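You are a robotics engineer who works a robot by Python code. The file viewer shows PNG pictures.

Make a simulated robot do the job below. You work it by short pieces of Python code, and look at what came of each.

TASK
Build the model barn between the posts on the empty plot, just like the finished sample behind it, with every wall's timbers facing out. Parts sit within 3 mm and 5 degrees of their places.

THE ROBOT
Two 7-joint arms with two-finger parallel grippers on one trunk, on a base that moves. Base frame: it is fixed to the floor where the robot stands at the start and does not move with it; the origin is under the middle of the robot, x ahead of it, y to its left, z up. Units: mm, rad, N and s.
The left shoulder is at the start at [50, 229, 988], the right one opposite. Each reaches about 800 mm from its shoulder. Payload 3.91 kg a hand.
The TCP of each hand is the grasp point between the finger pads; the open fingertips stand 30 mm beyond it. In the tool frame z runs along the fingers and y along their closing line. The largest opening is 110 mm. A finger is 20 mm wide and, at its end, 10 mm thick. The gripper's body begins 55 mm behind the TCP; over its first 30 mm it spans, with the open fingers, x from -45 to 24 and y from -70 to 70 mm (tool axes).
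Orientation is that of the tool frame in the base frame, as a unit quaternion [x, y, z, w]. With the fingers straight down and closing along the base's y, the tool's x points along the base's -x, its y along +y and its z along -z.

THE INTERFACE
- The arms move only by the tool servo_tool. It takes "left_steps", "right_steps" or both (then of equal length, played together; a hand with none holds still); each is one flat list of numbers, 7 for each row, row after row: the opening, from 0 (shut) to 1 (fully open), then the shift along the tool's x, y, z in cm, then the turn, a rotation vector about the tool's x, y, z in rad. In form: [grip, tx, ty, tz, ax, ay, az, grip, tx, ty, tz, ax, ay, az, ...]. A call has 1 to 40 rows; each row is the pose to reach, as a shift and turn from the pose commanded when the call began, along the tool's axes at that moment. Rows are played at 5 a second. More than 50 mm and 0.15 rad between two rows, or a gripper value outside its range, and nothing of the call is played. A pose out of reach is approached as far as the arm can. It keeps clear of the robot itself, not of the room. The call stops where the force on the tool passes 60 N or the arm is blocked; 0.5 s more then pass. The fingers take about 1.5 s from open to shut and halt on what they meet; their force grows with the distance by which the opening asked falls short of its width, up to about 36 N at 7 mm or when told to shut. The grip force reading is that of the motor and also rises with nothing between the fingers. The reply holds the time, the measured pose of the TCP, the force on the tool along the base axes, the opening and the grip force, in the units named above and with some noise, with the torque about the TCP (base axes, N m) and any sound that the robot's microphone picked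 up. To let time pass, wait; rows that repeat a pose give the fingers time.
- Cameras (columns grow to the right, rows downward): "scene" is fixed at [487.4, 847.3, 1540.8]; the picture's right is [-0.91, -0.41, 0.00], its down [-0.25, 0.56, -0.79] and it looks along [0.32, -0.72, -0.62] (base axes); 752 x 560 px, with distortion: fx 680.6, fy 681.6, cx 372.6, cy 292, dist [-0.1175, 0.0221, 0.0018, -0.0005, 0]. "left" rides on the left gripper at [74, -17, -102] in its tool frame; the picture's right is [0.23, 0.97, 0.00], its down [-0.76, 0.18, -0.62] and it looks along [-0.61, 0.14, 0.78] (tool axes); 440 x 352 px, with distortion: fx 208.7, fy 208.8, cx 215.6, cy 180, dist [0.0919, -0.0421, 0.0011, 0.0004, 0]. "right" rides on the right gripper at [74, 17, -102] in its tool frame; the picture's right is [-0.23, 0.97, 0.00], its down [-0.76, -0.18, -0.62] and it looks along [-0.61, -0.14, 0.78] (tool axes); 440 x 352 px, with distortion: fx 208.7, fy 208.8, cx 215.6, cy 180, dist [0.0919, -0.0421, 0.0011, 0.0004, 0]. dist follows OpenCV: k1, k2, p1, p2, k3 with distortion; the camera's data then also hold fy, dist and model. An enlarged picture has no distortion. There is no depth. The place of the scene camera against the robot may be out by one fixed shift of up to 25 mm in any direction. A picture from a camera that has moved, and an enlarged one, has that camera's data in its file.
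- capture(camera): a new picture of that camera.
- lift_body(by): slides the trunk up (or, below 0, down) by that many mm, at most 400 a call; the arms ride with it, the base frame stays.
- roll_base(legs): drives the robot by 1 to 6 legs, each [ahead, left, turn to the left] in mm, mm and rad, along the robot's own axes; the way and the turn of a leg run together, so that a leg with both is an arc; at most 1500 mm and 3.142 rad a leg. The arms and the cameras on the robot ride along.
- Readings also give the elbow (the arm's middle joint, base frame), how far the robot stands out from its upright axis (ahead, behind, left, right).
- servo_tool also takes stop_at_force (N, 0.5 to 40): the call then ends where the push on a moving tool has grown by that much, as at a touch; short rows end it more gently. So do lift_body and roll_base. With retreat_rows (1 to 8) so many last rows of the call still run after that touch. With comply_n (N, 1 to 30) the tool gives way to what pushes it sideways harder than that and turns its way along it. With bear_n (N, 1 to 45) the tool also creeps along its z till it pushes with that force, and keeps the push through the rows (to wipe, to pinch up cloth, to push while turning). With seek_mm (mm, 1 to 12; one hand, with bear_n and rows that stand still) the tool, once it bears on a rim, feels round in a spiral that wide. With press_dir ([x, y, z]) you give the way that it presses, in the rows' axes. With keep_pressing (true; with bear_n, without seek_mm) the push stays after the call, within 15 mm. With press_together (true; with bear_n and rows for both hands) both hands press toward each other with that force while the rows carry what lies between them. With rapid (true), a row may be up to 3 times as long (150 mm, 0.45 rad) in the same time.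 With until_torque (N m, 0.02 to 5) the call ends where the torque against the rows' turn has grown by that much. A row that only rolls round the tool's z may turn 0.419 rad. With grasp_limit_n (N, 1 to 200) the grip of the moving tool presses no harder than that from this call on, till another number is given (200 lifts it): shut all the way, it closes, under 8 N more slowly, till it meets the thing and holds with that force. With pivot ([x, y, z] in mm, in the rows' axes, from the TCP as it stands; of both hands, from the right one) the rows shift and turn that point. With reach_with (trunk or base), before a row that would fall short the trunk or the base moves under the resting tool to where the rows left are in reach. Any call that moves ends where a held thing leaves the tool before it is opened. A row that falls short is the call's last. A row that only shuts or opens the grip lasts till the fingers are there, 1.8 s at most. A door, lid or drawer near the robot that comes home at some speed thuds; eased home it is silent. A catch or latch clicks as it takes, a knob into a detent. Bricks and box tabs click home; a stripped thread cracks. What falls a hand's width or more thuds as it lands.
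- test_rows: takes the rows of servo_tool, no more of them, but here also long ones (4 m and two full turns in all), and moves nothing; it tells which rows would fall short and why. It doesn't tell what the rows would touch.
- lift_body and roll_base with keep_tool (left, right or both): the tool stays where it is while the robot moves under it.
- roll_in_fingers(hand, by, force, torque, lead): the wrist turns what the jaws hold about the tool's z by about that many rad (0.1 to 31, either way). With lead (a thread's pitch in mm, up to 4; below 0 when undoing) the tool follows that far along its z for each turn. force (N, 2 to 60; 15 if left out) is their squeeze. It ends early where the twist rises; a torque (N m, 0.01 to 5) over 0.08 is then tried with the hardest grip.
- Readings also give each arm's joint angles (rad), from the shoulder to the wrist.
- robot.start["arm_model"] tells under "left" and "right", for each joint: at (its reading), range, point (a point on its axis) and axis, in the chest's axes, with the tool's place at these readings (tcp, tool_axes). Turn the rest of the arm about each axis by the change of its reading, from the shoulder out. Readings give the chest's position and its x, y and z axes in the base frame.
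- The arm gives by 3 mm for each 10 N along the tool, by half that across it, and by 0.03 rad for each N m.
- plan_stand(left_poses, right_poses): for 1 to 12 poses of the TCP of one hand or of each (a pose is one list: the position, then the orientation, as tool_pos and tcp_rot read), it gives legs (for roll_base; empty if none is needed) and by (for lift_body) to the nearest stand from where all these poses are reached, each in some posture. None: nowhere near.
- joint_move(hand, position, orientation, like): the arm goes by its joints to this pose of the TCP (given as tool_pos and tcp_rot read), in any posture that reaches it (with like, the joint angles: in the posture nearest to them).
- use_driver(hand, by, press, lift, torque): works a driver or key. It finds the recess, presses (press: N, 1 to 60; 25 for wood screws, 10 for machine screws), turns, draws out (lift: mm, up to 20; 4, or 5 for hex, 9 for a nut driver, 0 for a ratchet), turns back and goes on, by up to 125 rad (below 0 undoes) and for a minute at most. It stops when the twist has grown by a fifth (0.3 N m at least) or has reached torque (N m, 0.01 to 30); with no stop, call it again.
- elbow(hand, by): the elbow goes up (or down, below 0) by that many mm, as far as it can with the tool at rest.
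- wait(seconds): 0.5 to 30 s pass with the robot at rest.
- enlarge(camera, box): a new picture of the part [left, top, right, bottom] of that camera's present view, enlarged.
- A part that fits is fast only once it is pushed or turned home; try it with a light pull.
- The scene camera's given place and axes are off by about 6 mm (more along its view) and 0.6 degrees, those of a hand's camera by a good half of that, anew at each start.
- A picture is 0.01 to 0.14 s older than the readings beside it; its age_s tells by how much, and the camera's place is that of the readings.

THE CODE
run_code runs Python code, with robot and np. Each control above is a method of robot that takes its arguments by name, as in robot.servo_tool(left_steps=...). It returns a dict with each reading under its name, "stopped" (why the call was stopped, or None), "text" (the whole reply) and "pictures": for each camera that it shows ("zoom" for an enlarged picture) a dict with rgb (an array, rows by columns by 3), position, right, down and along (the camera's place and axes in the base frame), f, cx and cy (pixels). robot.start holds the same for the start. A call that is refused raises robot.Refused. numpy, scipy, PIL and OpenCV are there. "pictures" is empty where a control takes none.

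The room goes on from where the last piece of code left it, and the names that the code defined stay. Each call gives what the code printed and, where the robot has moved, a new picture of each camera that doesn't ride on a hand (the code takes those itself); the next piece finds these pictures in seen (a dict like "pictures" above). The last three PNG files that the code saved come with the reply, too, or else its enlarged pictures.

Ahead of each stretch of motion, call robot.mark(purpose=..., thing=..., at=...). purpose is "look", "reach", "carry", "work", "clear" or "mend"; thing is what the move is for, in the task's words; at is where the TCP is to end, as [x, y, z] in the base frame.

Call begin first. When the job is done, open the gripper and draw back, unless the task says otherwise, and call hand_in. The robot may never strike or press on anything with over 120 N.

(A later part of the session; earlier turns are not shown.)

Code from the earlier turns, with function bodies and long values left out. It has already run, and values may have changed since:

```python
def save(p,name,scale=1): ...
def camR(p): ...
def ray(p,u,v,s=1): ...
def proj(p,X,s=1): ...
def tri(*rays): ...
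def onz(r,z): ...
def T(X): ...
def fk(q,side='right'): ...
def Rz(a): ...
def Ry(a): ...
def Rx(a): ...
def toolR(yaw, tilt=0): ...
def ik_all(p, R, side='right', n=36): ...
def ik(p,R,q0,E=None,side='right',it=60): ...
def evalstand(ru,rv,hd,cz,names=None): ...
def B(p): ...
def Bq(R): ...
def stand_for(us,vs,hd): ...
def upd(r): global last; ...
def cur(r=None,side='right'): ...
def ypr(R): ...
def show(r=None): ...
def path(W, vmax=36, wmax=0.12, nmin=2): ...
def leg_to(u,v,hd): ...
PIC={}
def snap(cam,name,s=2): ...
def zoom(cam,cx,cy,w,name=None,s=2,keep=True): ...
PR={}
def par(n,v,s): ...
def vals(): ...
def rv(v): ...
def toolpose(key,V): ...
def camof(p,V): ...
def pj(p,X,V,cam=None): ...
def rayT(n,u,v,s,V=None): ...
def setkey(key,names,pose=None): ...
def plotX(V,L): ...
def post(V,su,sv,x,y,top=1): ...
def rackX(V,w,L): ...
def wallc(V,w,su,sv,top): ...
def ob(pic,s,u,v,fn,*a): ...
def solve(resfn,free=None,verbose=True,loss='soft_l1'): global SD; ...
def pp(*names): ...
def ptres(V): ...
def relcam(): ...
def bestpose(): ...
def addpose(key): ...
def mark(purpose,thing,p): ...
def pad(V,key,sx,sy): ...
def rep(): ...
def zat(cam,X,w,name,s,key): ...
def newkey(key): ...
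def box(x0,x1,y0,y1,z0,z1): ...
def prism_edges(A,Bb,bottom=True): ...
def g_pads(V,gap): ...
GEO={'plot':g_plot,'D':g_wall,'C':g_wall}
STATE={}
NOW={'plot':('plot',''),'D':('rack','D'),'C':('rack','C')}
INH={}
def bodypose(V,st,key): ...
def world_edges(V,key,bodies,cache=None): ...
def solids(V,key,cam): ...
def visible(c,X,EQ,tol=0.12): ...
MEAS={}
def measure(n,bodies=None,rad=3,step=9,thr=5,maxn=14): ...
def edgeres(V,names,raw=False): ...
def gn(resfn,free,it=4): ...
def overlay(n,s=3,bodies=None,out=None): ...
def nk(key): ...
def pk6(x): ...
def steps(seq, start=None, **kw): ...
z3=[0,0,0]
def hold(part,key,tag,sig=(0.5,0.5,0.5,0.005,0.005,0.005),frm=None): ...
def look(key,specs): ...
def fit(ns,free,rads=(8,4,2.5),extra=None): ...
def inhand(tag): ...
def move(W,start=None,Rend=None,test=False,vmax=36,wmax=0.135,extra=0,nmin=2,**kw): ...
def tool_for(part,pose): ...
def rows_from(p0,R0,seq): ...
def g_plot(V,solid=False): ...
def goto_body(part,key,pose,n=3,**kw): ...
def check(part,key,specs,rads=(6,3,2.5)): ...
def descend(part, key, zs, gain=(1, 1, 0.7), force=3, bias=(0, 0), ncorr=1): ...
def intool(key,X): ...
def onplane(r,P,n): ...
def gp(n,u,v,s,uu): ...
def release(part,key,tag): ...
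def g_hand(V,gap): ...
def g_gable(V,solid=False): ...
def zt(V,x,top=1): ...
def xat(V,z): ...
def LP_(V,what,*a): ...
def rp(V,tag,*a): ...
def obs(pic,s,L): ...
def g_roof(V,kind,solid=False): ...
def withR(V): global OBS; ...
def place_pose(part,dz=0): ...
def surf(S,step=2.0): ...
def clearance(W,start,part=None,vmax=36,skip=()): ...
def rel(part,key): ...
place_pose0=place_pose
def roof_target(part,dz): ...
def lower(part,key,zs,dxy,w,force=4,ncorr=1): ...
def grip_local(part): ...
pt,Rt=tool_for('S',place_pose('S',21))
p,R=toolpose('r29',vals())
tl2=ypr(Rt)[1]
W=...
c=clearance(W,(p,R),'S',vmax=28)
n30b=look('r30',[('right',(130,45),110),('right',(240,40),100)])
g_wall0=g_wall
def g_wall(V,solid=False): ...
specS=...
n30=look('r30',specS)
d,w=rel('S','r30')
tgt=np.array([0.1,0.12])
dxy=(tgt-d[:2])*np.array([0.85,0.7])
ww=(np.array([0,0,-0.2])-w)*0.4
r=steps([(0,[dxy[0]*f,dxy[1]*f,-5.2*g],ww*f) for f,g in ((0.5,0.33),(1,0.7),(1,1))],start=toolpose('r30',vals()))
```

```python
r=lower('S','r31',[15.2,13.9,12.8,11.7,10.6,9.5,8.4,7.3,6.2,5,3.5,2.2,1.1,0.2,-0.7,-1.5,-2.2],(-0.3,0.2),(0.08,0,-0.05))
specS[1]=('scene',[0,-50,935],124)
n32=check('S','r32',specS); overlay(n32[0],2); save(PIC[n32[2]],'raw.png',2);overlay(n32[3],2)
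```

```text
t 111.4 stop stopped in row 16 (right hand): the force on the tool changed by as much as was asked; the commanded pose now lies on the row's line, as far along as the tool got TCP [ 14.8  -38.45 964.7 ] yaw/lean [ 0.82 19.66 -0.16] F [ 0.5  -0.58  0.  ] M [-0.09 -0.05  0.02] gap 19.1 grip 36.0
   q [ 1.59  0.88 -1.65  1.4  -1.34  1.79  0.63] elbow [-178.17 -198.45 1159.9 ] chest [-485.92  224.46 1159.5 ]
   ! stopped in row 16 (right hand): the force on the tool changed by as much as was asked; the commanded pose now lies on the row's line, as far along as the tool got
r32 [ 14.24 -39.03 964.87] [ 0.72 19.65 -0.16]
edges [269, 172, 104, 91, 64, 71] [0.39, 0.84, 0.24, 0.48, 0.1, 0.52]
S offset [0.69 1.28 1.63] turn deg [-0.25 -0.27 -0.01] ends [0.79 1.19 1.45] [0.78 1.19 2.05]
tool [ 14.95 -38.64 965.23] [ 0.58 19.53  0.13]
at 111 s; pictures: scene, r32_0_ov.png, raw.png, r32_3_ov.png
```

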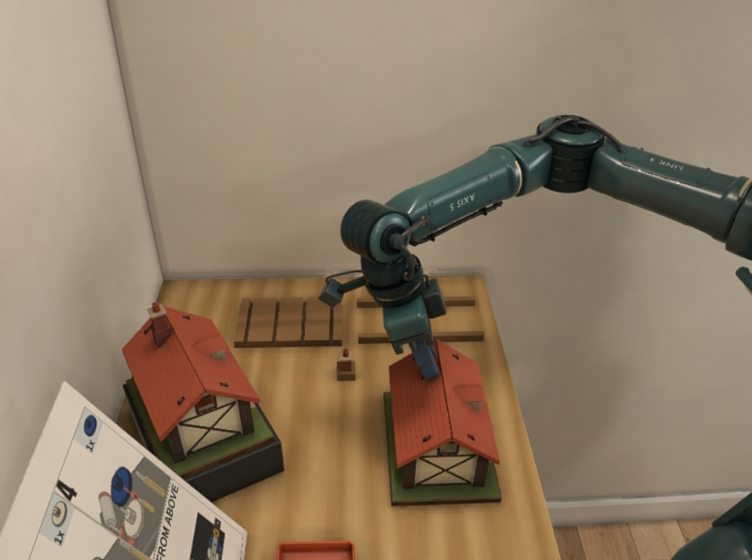

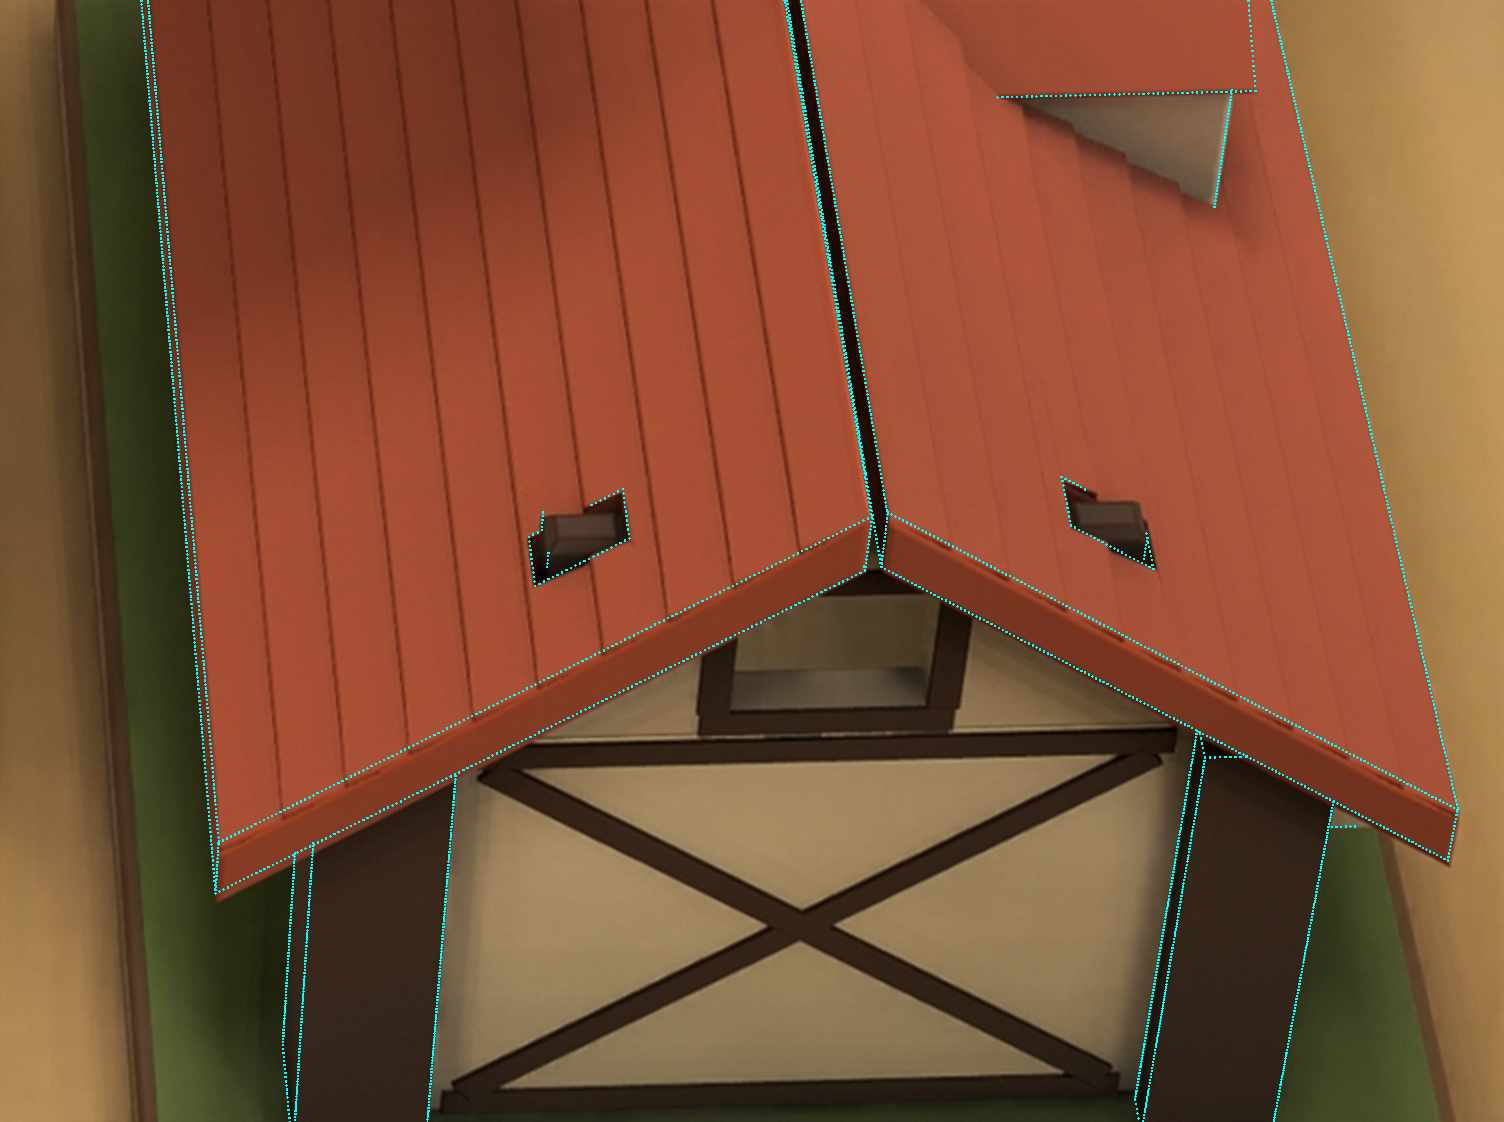

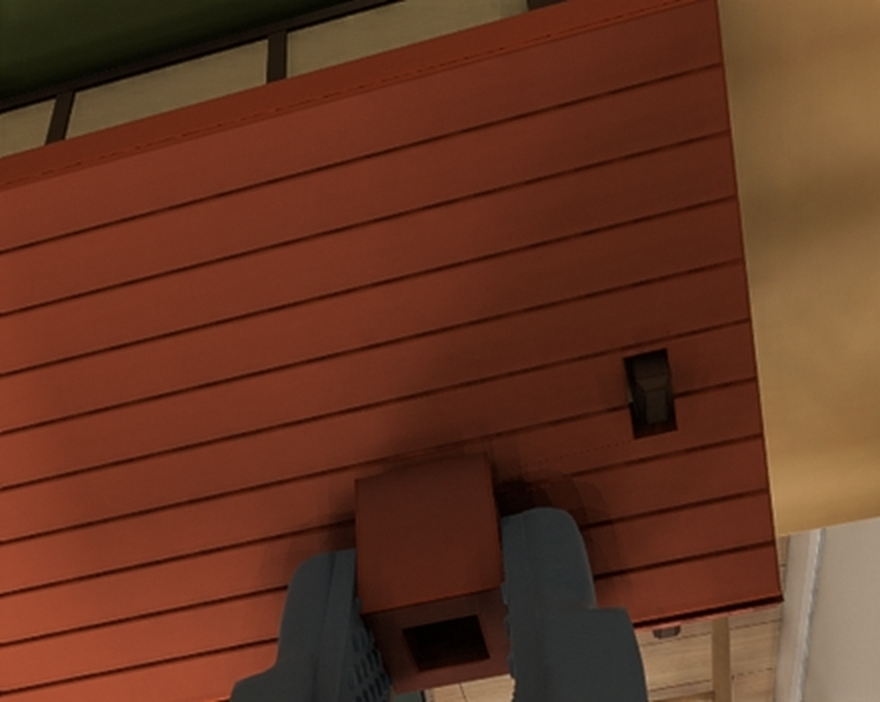

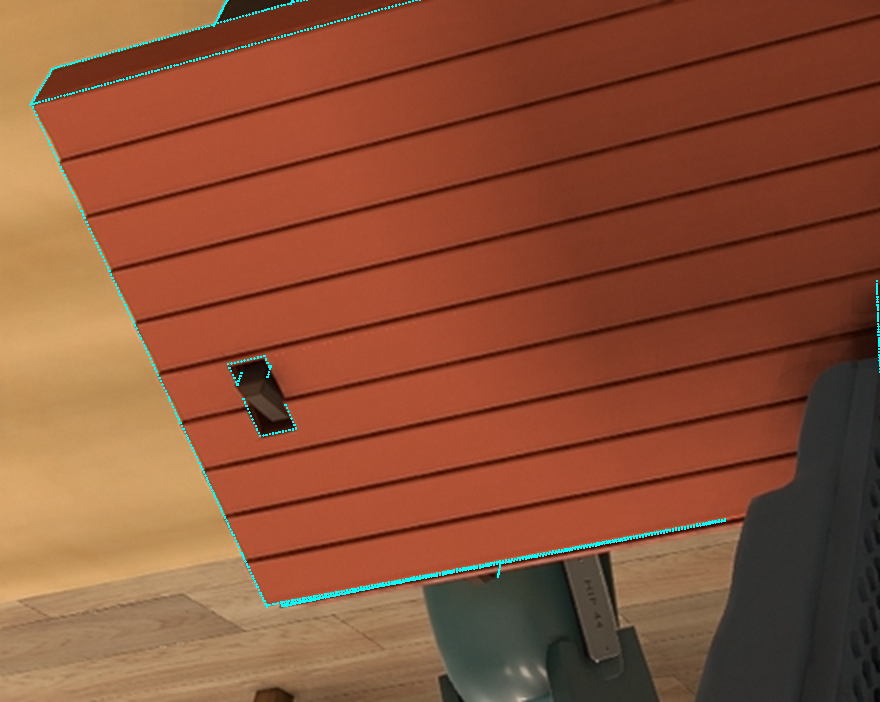

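```python
print('pot top',tri(rayT('sChim',745,171,2),rayT('r1rack',1142,153,3)))
print('cap far',tri(rayT('sChim',928,190,2),rayT('r1rack',1087,74,3)))
print('cap near back',tri(rayT('sChim',568,447,2),rayT('r1rack',1247,160,3)))
print('cap near front',tri(rayT('sChim',933,440,2),rayT('r1rack',1200,62,3)))
ax=np.array([115.0,-144.7,0]); ny=Rz(0.6)[:,1]
for nm,q,off in [('cap top',(568,447),9.5),('cap top',(933,440),9.5),('cap bot',(569,484),9.5),('body bot',(603,772),8),('body bot',(908,767),8),('stand top',(486,858),14),('stand top',(1025,849),14),('stand bot',(1026,1038),14),('stand far',(486,485),-14),('cap far',(567,198),-9.5)]:
    print(nm,onplane(rayT('sChim',*q,2),ax+ny*off,ny)-ax)
```

```text
pot top (array([ 114.86, -144.55,  867.5 ]), array([0.17, 0.17]))
cap far (array([ 105.39, -154.06,  857.03]), array([0.33, 0.33]))
cap near back (array([ 124.02, -134.64,  857.53]), array([0.21, 0.21]))
cap near front (array([ 105.21, -134.68,  857.46]), array([0.4, 0.4]))
cap top [  9.13   9.6  857.35]
cap top [ -9.6    9.4  857.36]
cap bot [  9.12   9.6  854.74]
body bot [  7.75   8.08 832.62]
body bot [ -8.16   7.91 832.54]
stand top [ 13.78  14.15 832.46]
stand top [-14.21  13.85 832.33]
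stand bot [-14.21  13.85 818.49]
stand far [ 14.11 -13.85 832.39]
cap far [  9.34  -9.4  857.12]
at 111 s; pictures: none, as the robot has not moved
```

```python
for n,v,s in [('kb',8,.2),('kc',9.4,.2),('kz0',22.3,.5),('kz1',24.8,.5),('kt',5,.5),('kl',10,3)]: par(n,v,s)
TENON=[False]
def g_chim(V,solid=False):
    b,c,z0,z1,t,l=[V[k] for k in ('kb','kc','kz0','kz1','kt','kl')]
    if solid: return [box(-b,b,-b,b,0,z0),box(-c,c,-c,c,z0,z1),box(-4.6,4.6,-4.6,4.6,z1,z1+10),box(-t,t,-t,t,-l,0)]
    sq=lambda h,z:np.array([(h,h,z),(-h,h,z),(-h,-h,z),(h,-h,z)],float)
    E=prism_edges(sq(b,0),sq(b,z0))+prism_edges(sq(c,z0),sq(c,z1))
    if TENON[0]: E+=[[a,b_] for a,b_ in zip(sq(t,-l+2),sq(t,0))]
    return np.array(E)
GEO['K']=g_chim; INH['rK']=(np.array([114.8,-144.7,832.5]),Rz(0.6))
for k,s in zip(pk6('rK'),(.5,.5,.5,.003,.003,.02)): par(k,0,s)
for k in STATE: STATE[k]['K']=('free','rK')
NOW['K']=('free','rK')
for rad in (8,4): measure('sChim',['K'],rad=rad); measure('r1rack',['K'],rad=3); gn(lambda V:edgeres(V,['sChim','r1rack']),pk6('rK')+['kb','kc','kz0','kz1'])
pp(*pk6('rK'),'kb','kc','kz0','kz1')
p,R=toolpose('r32',vals()); V=vals()
mark('clear','back roof panel with the chimney socket',p-R[:,2]*25)
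r=steps([(34,z3,z3)]); release('S','r32','fS')
pb,Rb=bodypose(V,NOW['K'],None); yk=np.degrees(np.arctan2(Rb[1,0],Rb[0,0])); pg=pb+[0,0,15.5+30.5]; print(pg,yk)
a=p-R[:,2]*22
W=[[*a,0.6,19.5,34],[70,-85,985,0.6,9,35],[pg[0]-2,pg[1]+4,930,yk,0.5,36],[pg[0],pg[1],pg[2]+6,yk,0,34]]
c=clearance(W,(p,R)); assert c[1:].min()>2
mark('reach','chimney',pg)
r=move(W,start=(p,R),vmax=28,extra=2)
if r:
    newkey('r33'); STATE['r33']=dict(NOW)
    specKg=[('scene',[115,-145,860],70),('right',(215,130),80),('right',(100,150),200)]
    n33=look('r33',specKg)
    fit(n33[1:],nk('r33'),rads=(10,5,2.5)); p,R=toolpose('r33',vals()); print(p,ypr(R),'to go',pg-p)
    overlay(n33[0],1); overlay(n33[1],2); zat('scene',[-8,-4,915],200,'sBarn',2,'r33')
```

```text
rKx=0.15±0.02  rKy=-0.21±0.13  rKz=-0.25±0.12  rKrx=-0.0059±0.0019  rKry=-0.0029±0.0011  rKrz=0.0029±0.0015  kb=8.02±0.02  kc=9.41±0.01  kz0=22.40±0.06  kz1=24.90±0.05
t 111.9 stop None TCP [ 14.89 -38.49 964.6 ] yaw/lean [ 0.85 20.15 -0.14] F [ 0.71  0.1  -0.4 ] M [-0.03 -0.03  0.01] gap 34.2 grip 0.0
   q [ 1.59  0.87 -1.65  1.39 -1.34  1.79  0.63] elbow [-174.56 -196.54 1162.5 ] chest [-485.83  224.42 1159.5 ]
[ 114.95 -144.91  878.25] 0.7674271700741707
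clearance per row [ 7.  9. 15. 38. 39. 42. 14.  7.  7.]
13 rows: every row is in reach
t 114.6 stop None TCP [ 114.9  -143.01  881.5 ] yaw/lean [ 0.82  0.51 -0.35] F [-0.39 -1.03  0.3 ] M [-0.01  0.03  0.03] gap 34.2 grip 0.0
   q [ 1.43  0.86 -1.62  0.99 -1.55  1.4   0.22] elbow [-176.52 -193.47 1125.6 ] chest [-485.79  224.51 1159.5 ]
r33 [ 114.06 -143.48  882.07] [ 0.8   0.49 -0.38]
edges [98, 15] [0.89, 0.54]
[ 113.78 -144.26  881.49] [ 0.64  0.25 -0.09] to go [ 1.17 -0.65 -3.25]
at 115 s; pictures: scene, r33_0_ov.png, r33_1_ov.png, sBarn.png
```

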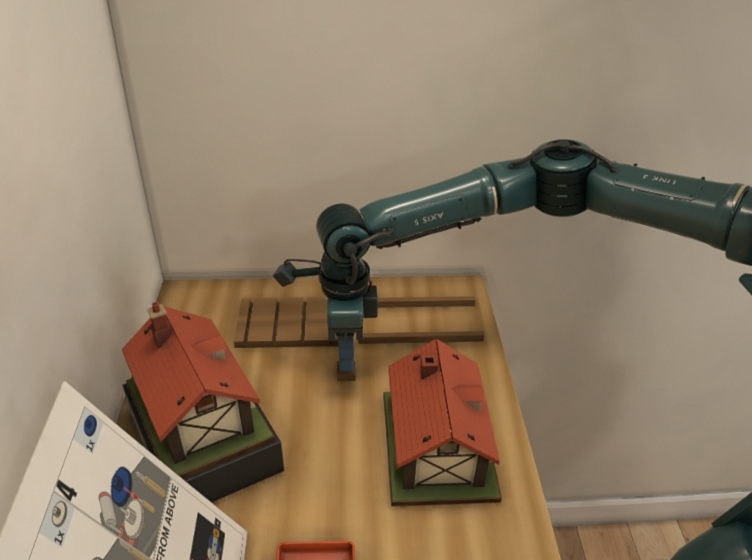

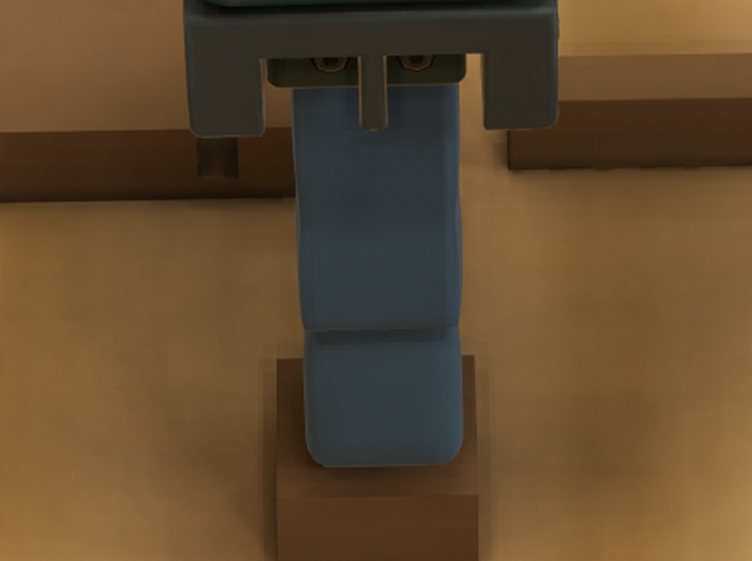

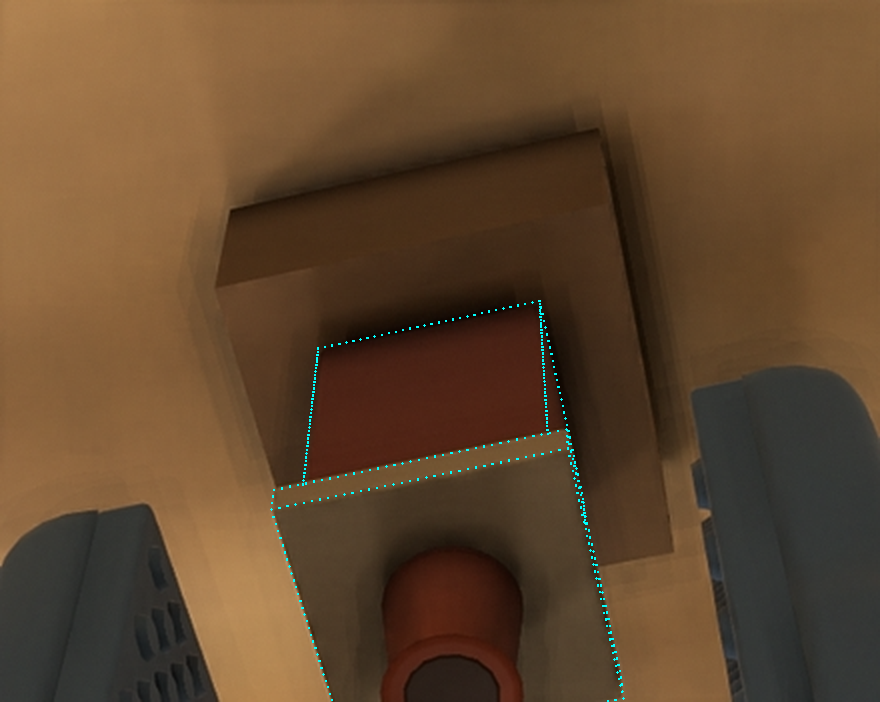

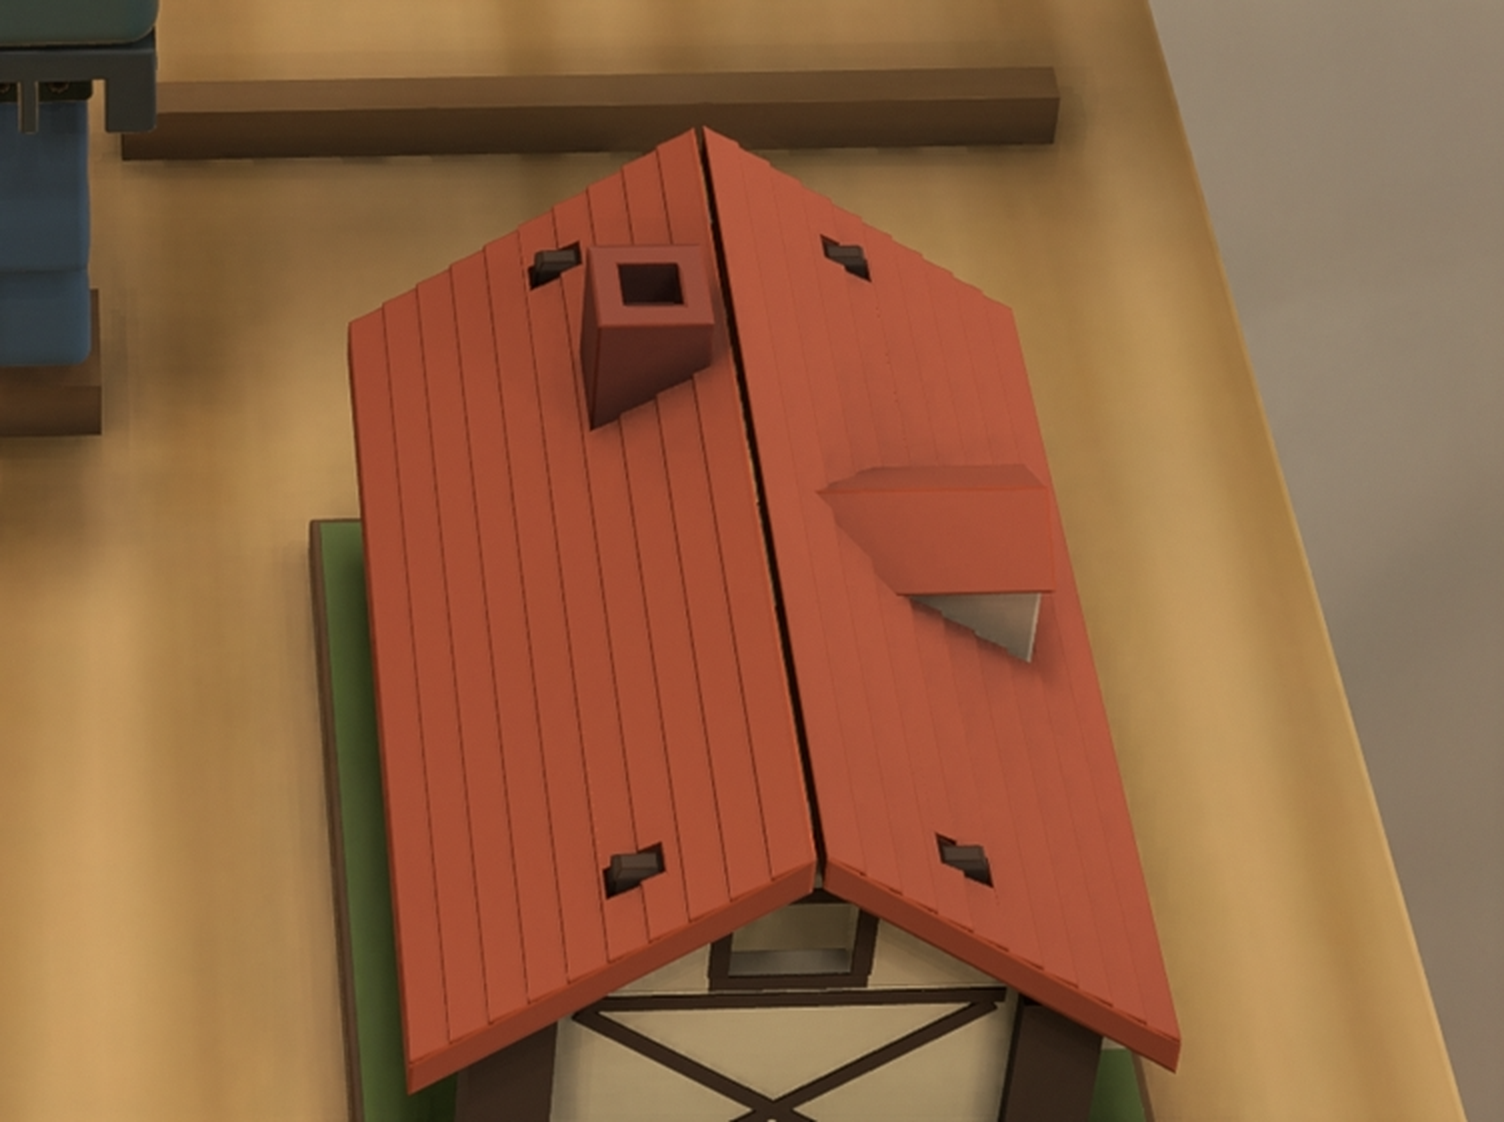

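```python
for k in ('rKrx','rKry'): PR[k][0]=0; PR[k][2]=0.0005
for n in ('sChim','r1rack'): measure(n,['K'],rad=3)
measure(n33[1],rad=3); gn(lambda V:edgeres(V,['sChim','r1rack',n33[1]]),pk6('rK')+nk('r33'))
V=vals(); pb,Rb=bodypose(V,NOW['K'],None); p,R=toolpose('r33',V); d=pb+[0,0,46]-p; print(d,ypr(R))
d=np.array([d[0]*0.7,d[1]*0.8,d[2]])
steps([(28,d*0.7,z3),(23,d,z3),(23,d,z3),(0,d,z3),(0,d,z3)])
newkey('r34'); STATE['r34']=dict(NOW)
n34=look('r34',[('right',(215,130),80),('right',(100,150),200)])
fit(n34,nk('r34'),rads=(8,4,2.5)); hold('K','r34','hK',sig=(.5,.5,.5,.01,.01,.005))
fit(n34,nk('r34')+pk6('hK'),rads=(3,2.5)); print(inhand('hK')); overlay(n34[0],2)
# the socket, as it stands now
for k in pk6('fS'): PR[k][0]=0
INH['fS']=(place_pose0('S')[0]+[0.4,0.3,0.3],place_pose0('S')[1]); PR['fSy'][2]=0.25
for n in ['sBarn']: STATE['r33']['S']=NOW['S']
zat('scene',[5,-40,940],90,'sSock2',0,'r34')
fit(['sBarn','sSock2'],pk6('fS')+pk6('fM'),rads=(5,2.5)); rel('S','r34'); rel('M','r34')
def place_pose(part,dz=0):
    if part!='K': return place_pose0(part,dz)
    V=vals(); p,R=bodypose(V,NOW['S'],None); return p+R@[(V['sx0']+V['sx1'])/2,V['sy'],V['sz']+dz],R
print(place_pose('K'))
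```

```text
[ 1.09 -0.45 -3.24] [ 0.79  0.4  -0.29]
t 116.2 stop None TCP [ 114.51 -144.49  878.8 ] yaw/lean [ 0.94  0.51 -0.35] F [0.94 0.1  0.1 ] M [-0.01  0.02 -0.05] gap 17.9 grip 36.1
   q [ 1.42  0.86 -1.62  0.98 -1.55  1.39  0.21] elbow [-175.91 -196.33 1125.2 ] chest [-485.83  224.42 1159.5 ]
r34 [ 114.25 -145.26  879.  ] [ 0.89  0.54 -0.34]
edges [57, 15] [0.89, 0.65]
edges [55, 17] [0.53, 0.13]
(array([ 0.76,  0.02, 44.86]), array([[ 1.  , -0.  ,  0.  ],
       [-0.  , -1.  ,  0.01],
       [ 0.  , -0.01, -1.  ]]))
edges [319, 255] [0.33, 0.45]
S offset [0.6  0.8  0.33] turn deg [ 0.04 -0.23  0.01] ends [0.67 0.82 0.48] [0.7  0.82 0.38]
M offset [-0.2   0.16  0.39] turn deg [ 0.01  0.23 -0.11] ends [-0.42  0.21  0.48] [-0.15  0.21  0.51]
(array([  6.32, -39.21, 946.02]), array([[ 1.  , -0.01, -0.  ],
       [ 0.01,  1.  , -0.  ],
       [ 0.  ,  0.  ,  1.  ]]))
at 116 s; pictures: scene, r34_0_ov.png
```

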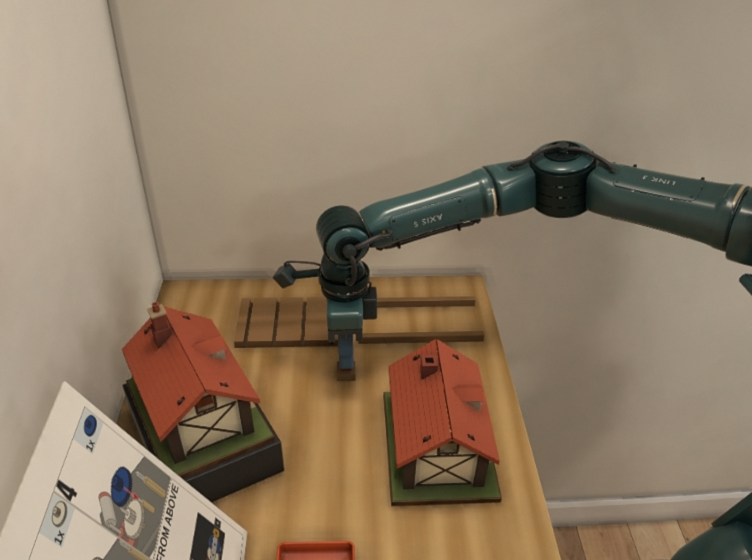

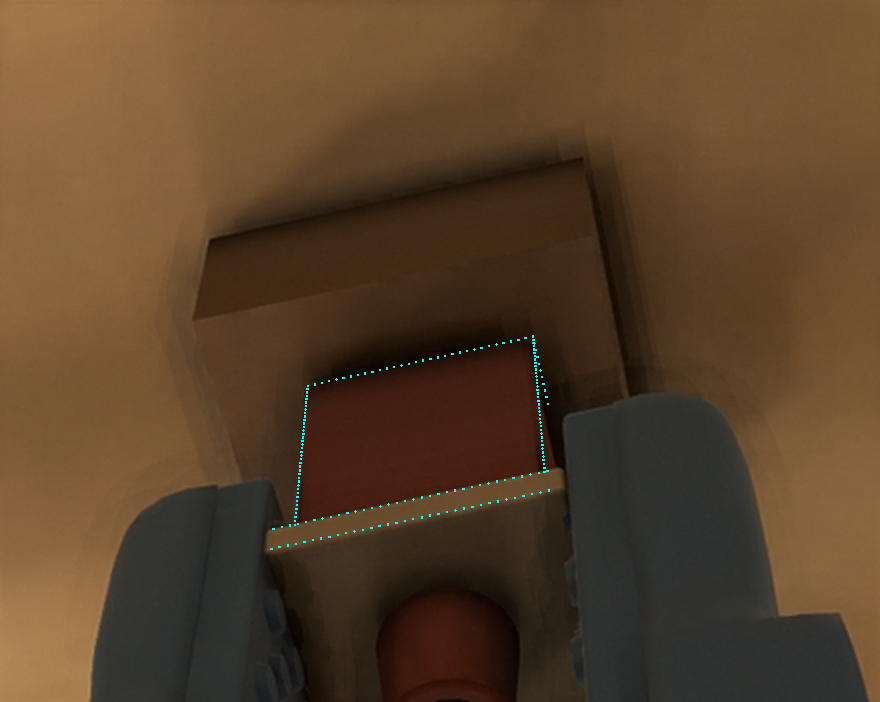

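```python
p,R=toolpose('r34',vals()); print(p)
pt,Rt=tool_for('K',place_pose('K',21)); print(pt,ypr(Rt))
W=[[p[0],p[1],p[2]+28,0.8,0,0],[95,-127,985,0.7,0,0],[30,-62,1028,0.6,0,0],[*pt,0.6,0,0]]
c=clearance(W,(p,R),'K',vmax=26); assert c.min()>4
mark('carry','chimney',tool_for('K',place_pose('K',0))[0])
r=move(W,start=(p,R),Rend=Rt,vmax=26,extra=2)
if r:
    specK=[('scene',[6,-39,958],70),('right',(215,130),80),('right',(200,90),200),('right',(90,110),170)]
    n35=check('K','r35',specK,rads=(8,4,2.5)); overlay(n35[0],2); overlay(n35[1],3); overlay(n35[2],2)
```

```text
[ 115.45 -146.2   877.13]
[   5.11  -38.91 1011.88] [ 0.54 -0.46  0.38]
clearance per row [40. 40. 48. 44. 40. 38. 42. 39. 29. 27. 22. 14. 11.]
15 rows: every row is in reach
t 119.3 stop None TCP [   4.5   -37.21 1011.6 ] yaw/lean [ 0.49 -0.26  0.41] F [0.  0.  0.1] M [ 0.01 -0.04 -0.01] gap 17.9 grip 36.2
   q [ 1.68  1.06 -1.57  1.76 -1.51  1.66  0.8 ] elbow [-216.73 -238.5  1177.4 ] chest [-485.83  224.42 1159.6 ]
r35 [   4.42  -37.87 1012.33] [ 0.51 -0.26  0.4 ]
edges [231, 144, 147, 91] [0.48, 0.5, 0.36, 0.25]
K offset [-0.44  2.03 21.59] turn deg [ 0.13 -0.01 -0.07] ends [-0.44  2.06 21.59] [-0.44  1.99 21.59]
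tool [   4.73  -36.97 1012.46] [ 0.46 -0.47  0.25]
at 119 s; pictures: scene, r35_0_ov.png, r35_1_ov.png, r35_2_ov.png
```

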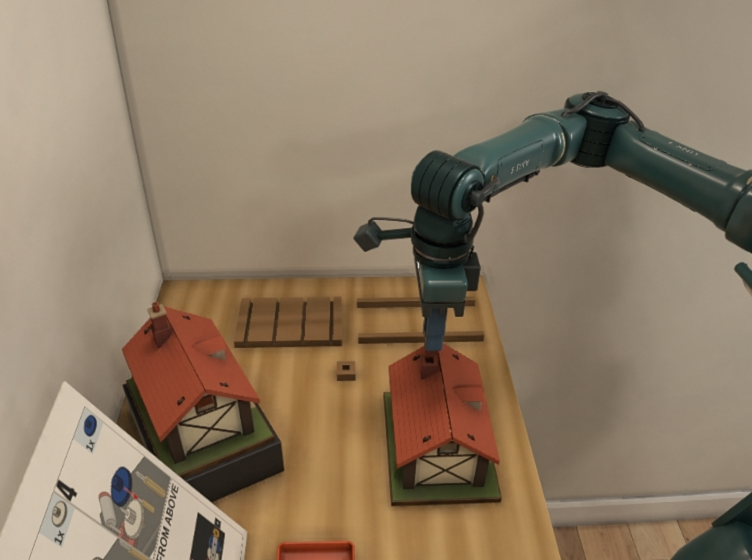

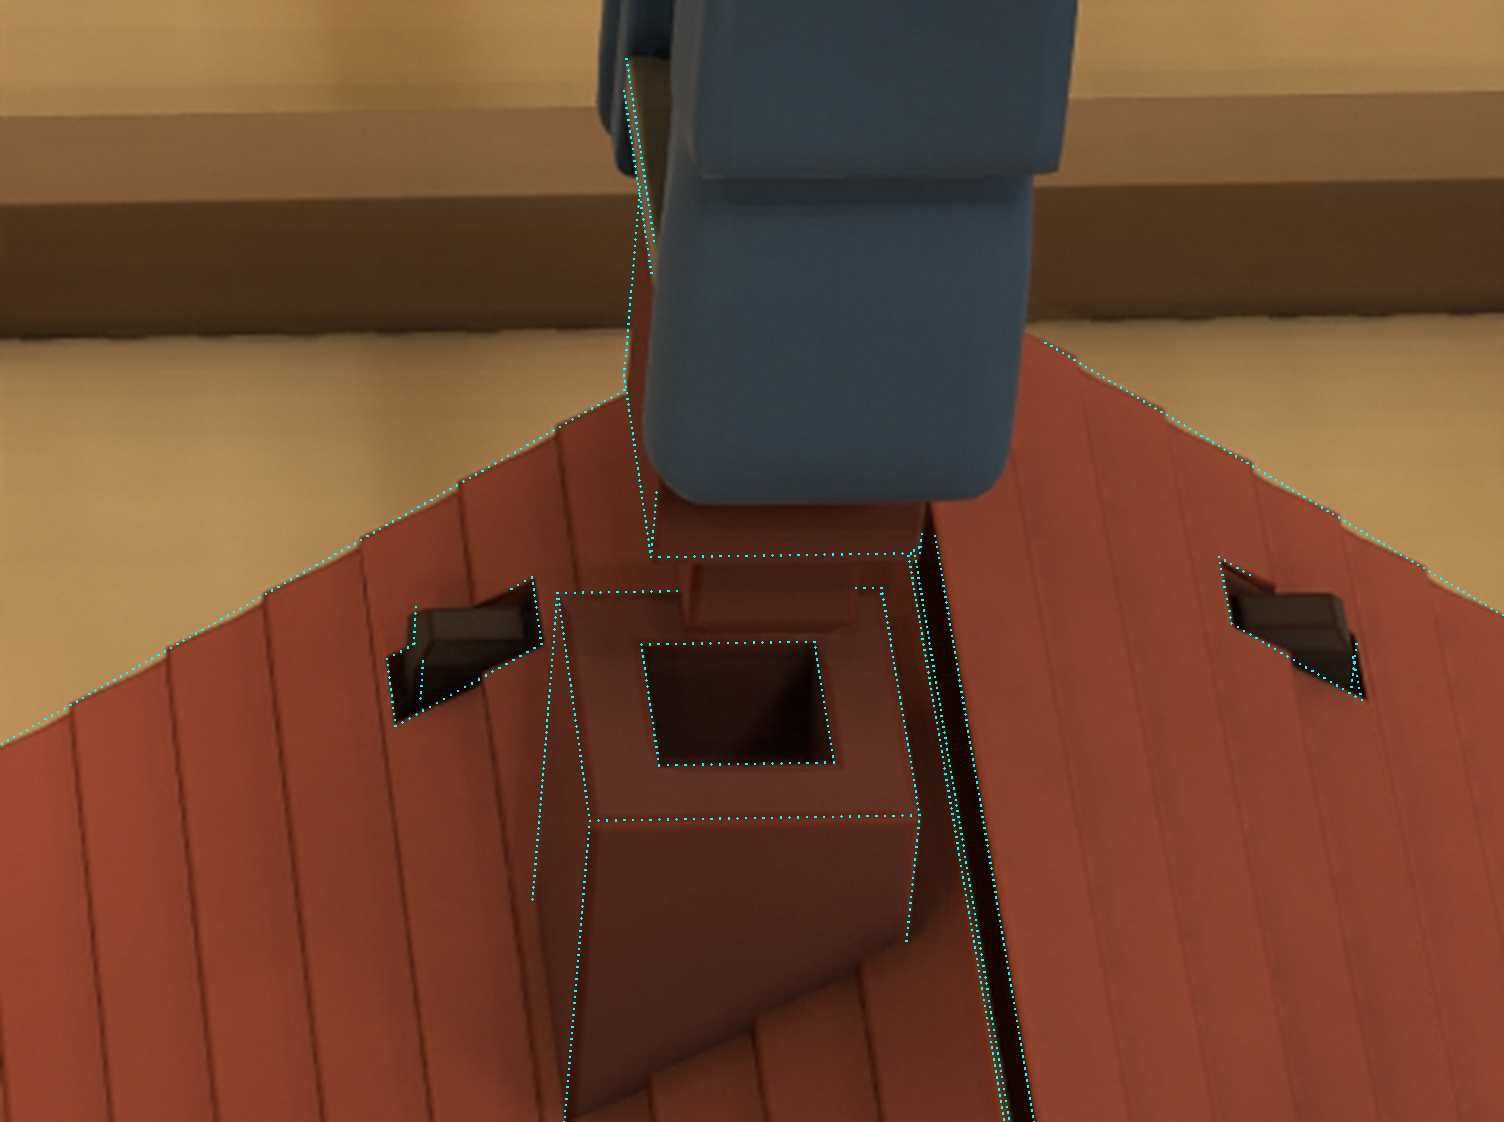

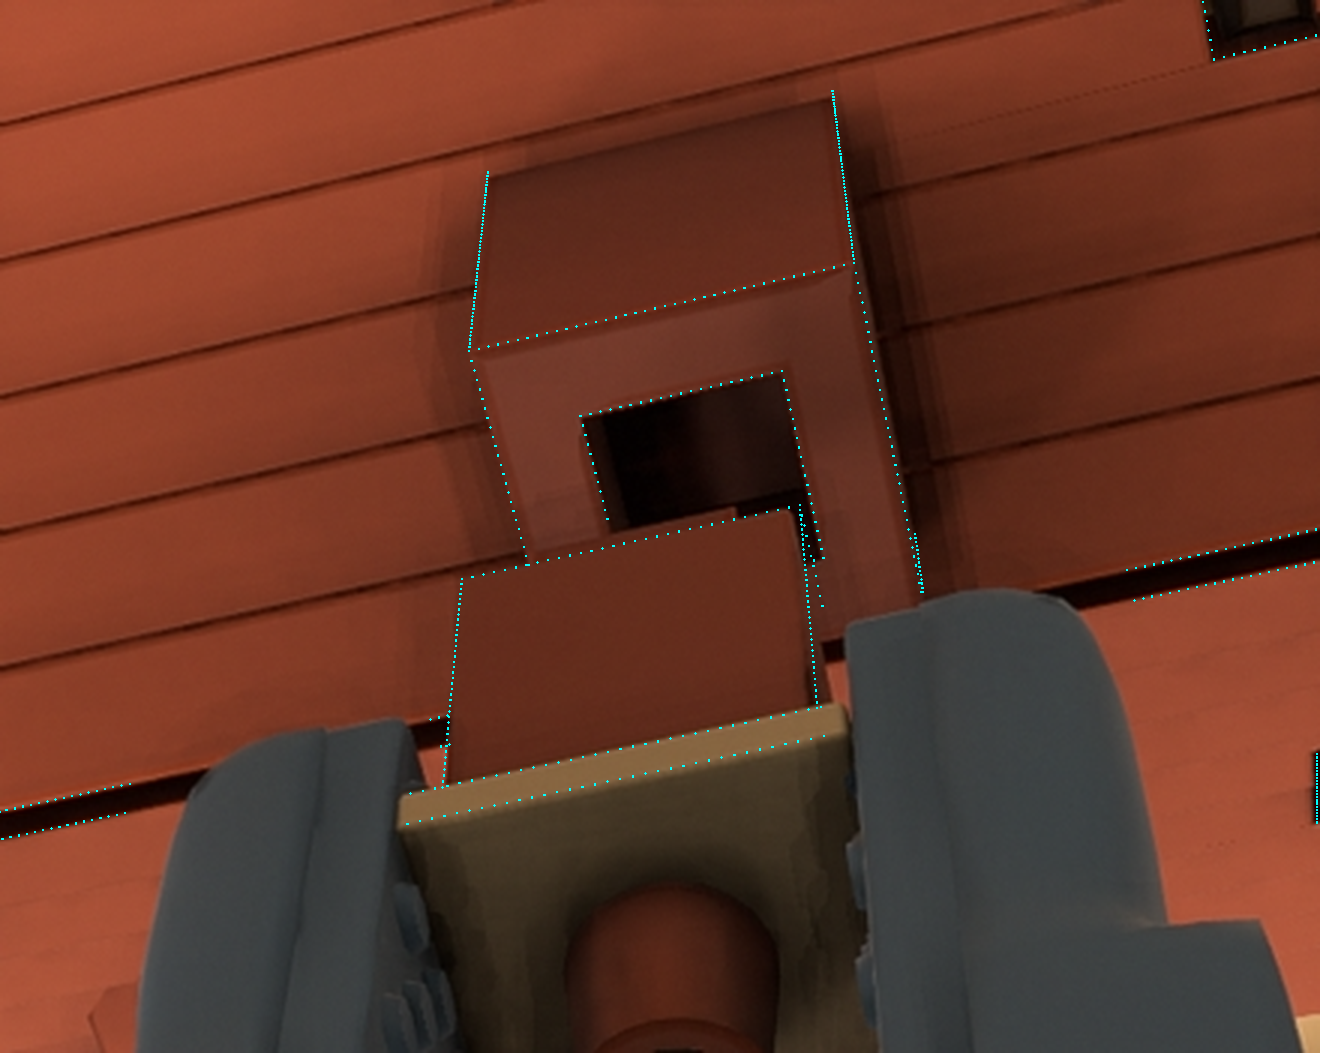

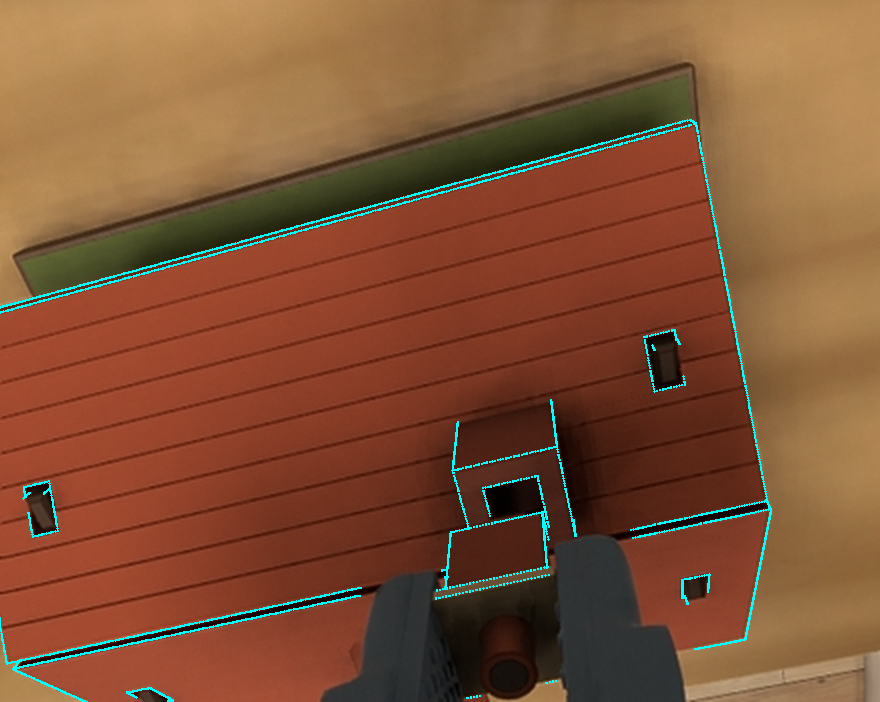

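```python
for k,s in zip(pk6('hK'),(1,.3,1.2,.005,.008,.004)): PR[k][2]=s
fit(n35,nk('r35')+pk6('hK')+pk6('fS'),rads=(4,2.5,2.5)); d,w=rel('K','r35'); print(inhand('hK')[0])
V=vals(); pb,Rb=bodypose(V,NOW['K'],'r35')
for q in [(688,629),(853,626)]: print('tenon foot',Rb.T@(onplane(rayT(n35[0],*q,2),pb+Rb[:,1]*4.9,Rb[:,1])-pb))
dxy=-d[:2]*0.85; dz=11.5-d[2]+0.0
z_now=pb[2]-place_pose('K')[0][2]; dz=11.0-z_now; print(dxy,dz)
r=steps([(0,[dxy[0]*f,dxy[1]*f,dz*g],z3) for f,g in ((0.5,0.3),(1,0.65),(1,0.9),(1,1))],start=toolpose('r35',V))
n36=check('K','r36',specK,rads=(8,4,2.5)); overlay(n36[0],2); overlay(n36[1],2)
```

```text
edges [228, 150, 147, 91] [0.53, 0.34, 0.24, 0.2]
K offset [-0.41  2.34 21.22] turn deg [-0.19 -0.27 -0.2 ] ends [-0.37  2.31 21.22] [-0.51  2.41 21.22]
[ 0.47 -0.32 45.67]
tenon foot [ 4.92  4.9  -8.18]
tenon foot [-5.    4.9  -8.08]
[ 0.37 -2.  ] -10.218341408358015
t 120.4 stop None TCP [   5.83  -39.75 1003.1 ] yaw/lean [ 0.49 -0.17  0.27] F [ 0.66  0.9  -1.1 ] M [-0.   -0.01  0.01] gap 17.9 grip 35.6
   q [ 1.66  1.07 -1.58  1.76 -1.52  1.63  0.79] elbow [-217.93 -238.69 1173.4 ] chest [-485.83  224.42 1159.6 ]
r36 [   4.96  -39.71 1002.36] [ 0.49 -0.24  0.29]
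edges [225, 135, 137, 88] [0.5, 0.34, 0.26, 0.22]
K offset [-0.43 -0.62 11.21] turn deg [-0.11 -0.23 -0.19] ends [-0.39 -0.64 11.21] [-0.51 -0.58 11.21]
tool [   5.21  -40.01 1002.85] [ 0.46 -0.23  0.26]
at 120 s; pictures: scene, r36_0_ov.png, r36_1_ov.png
```

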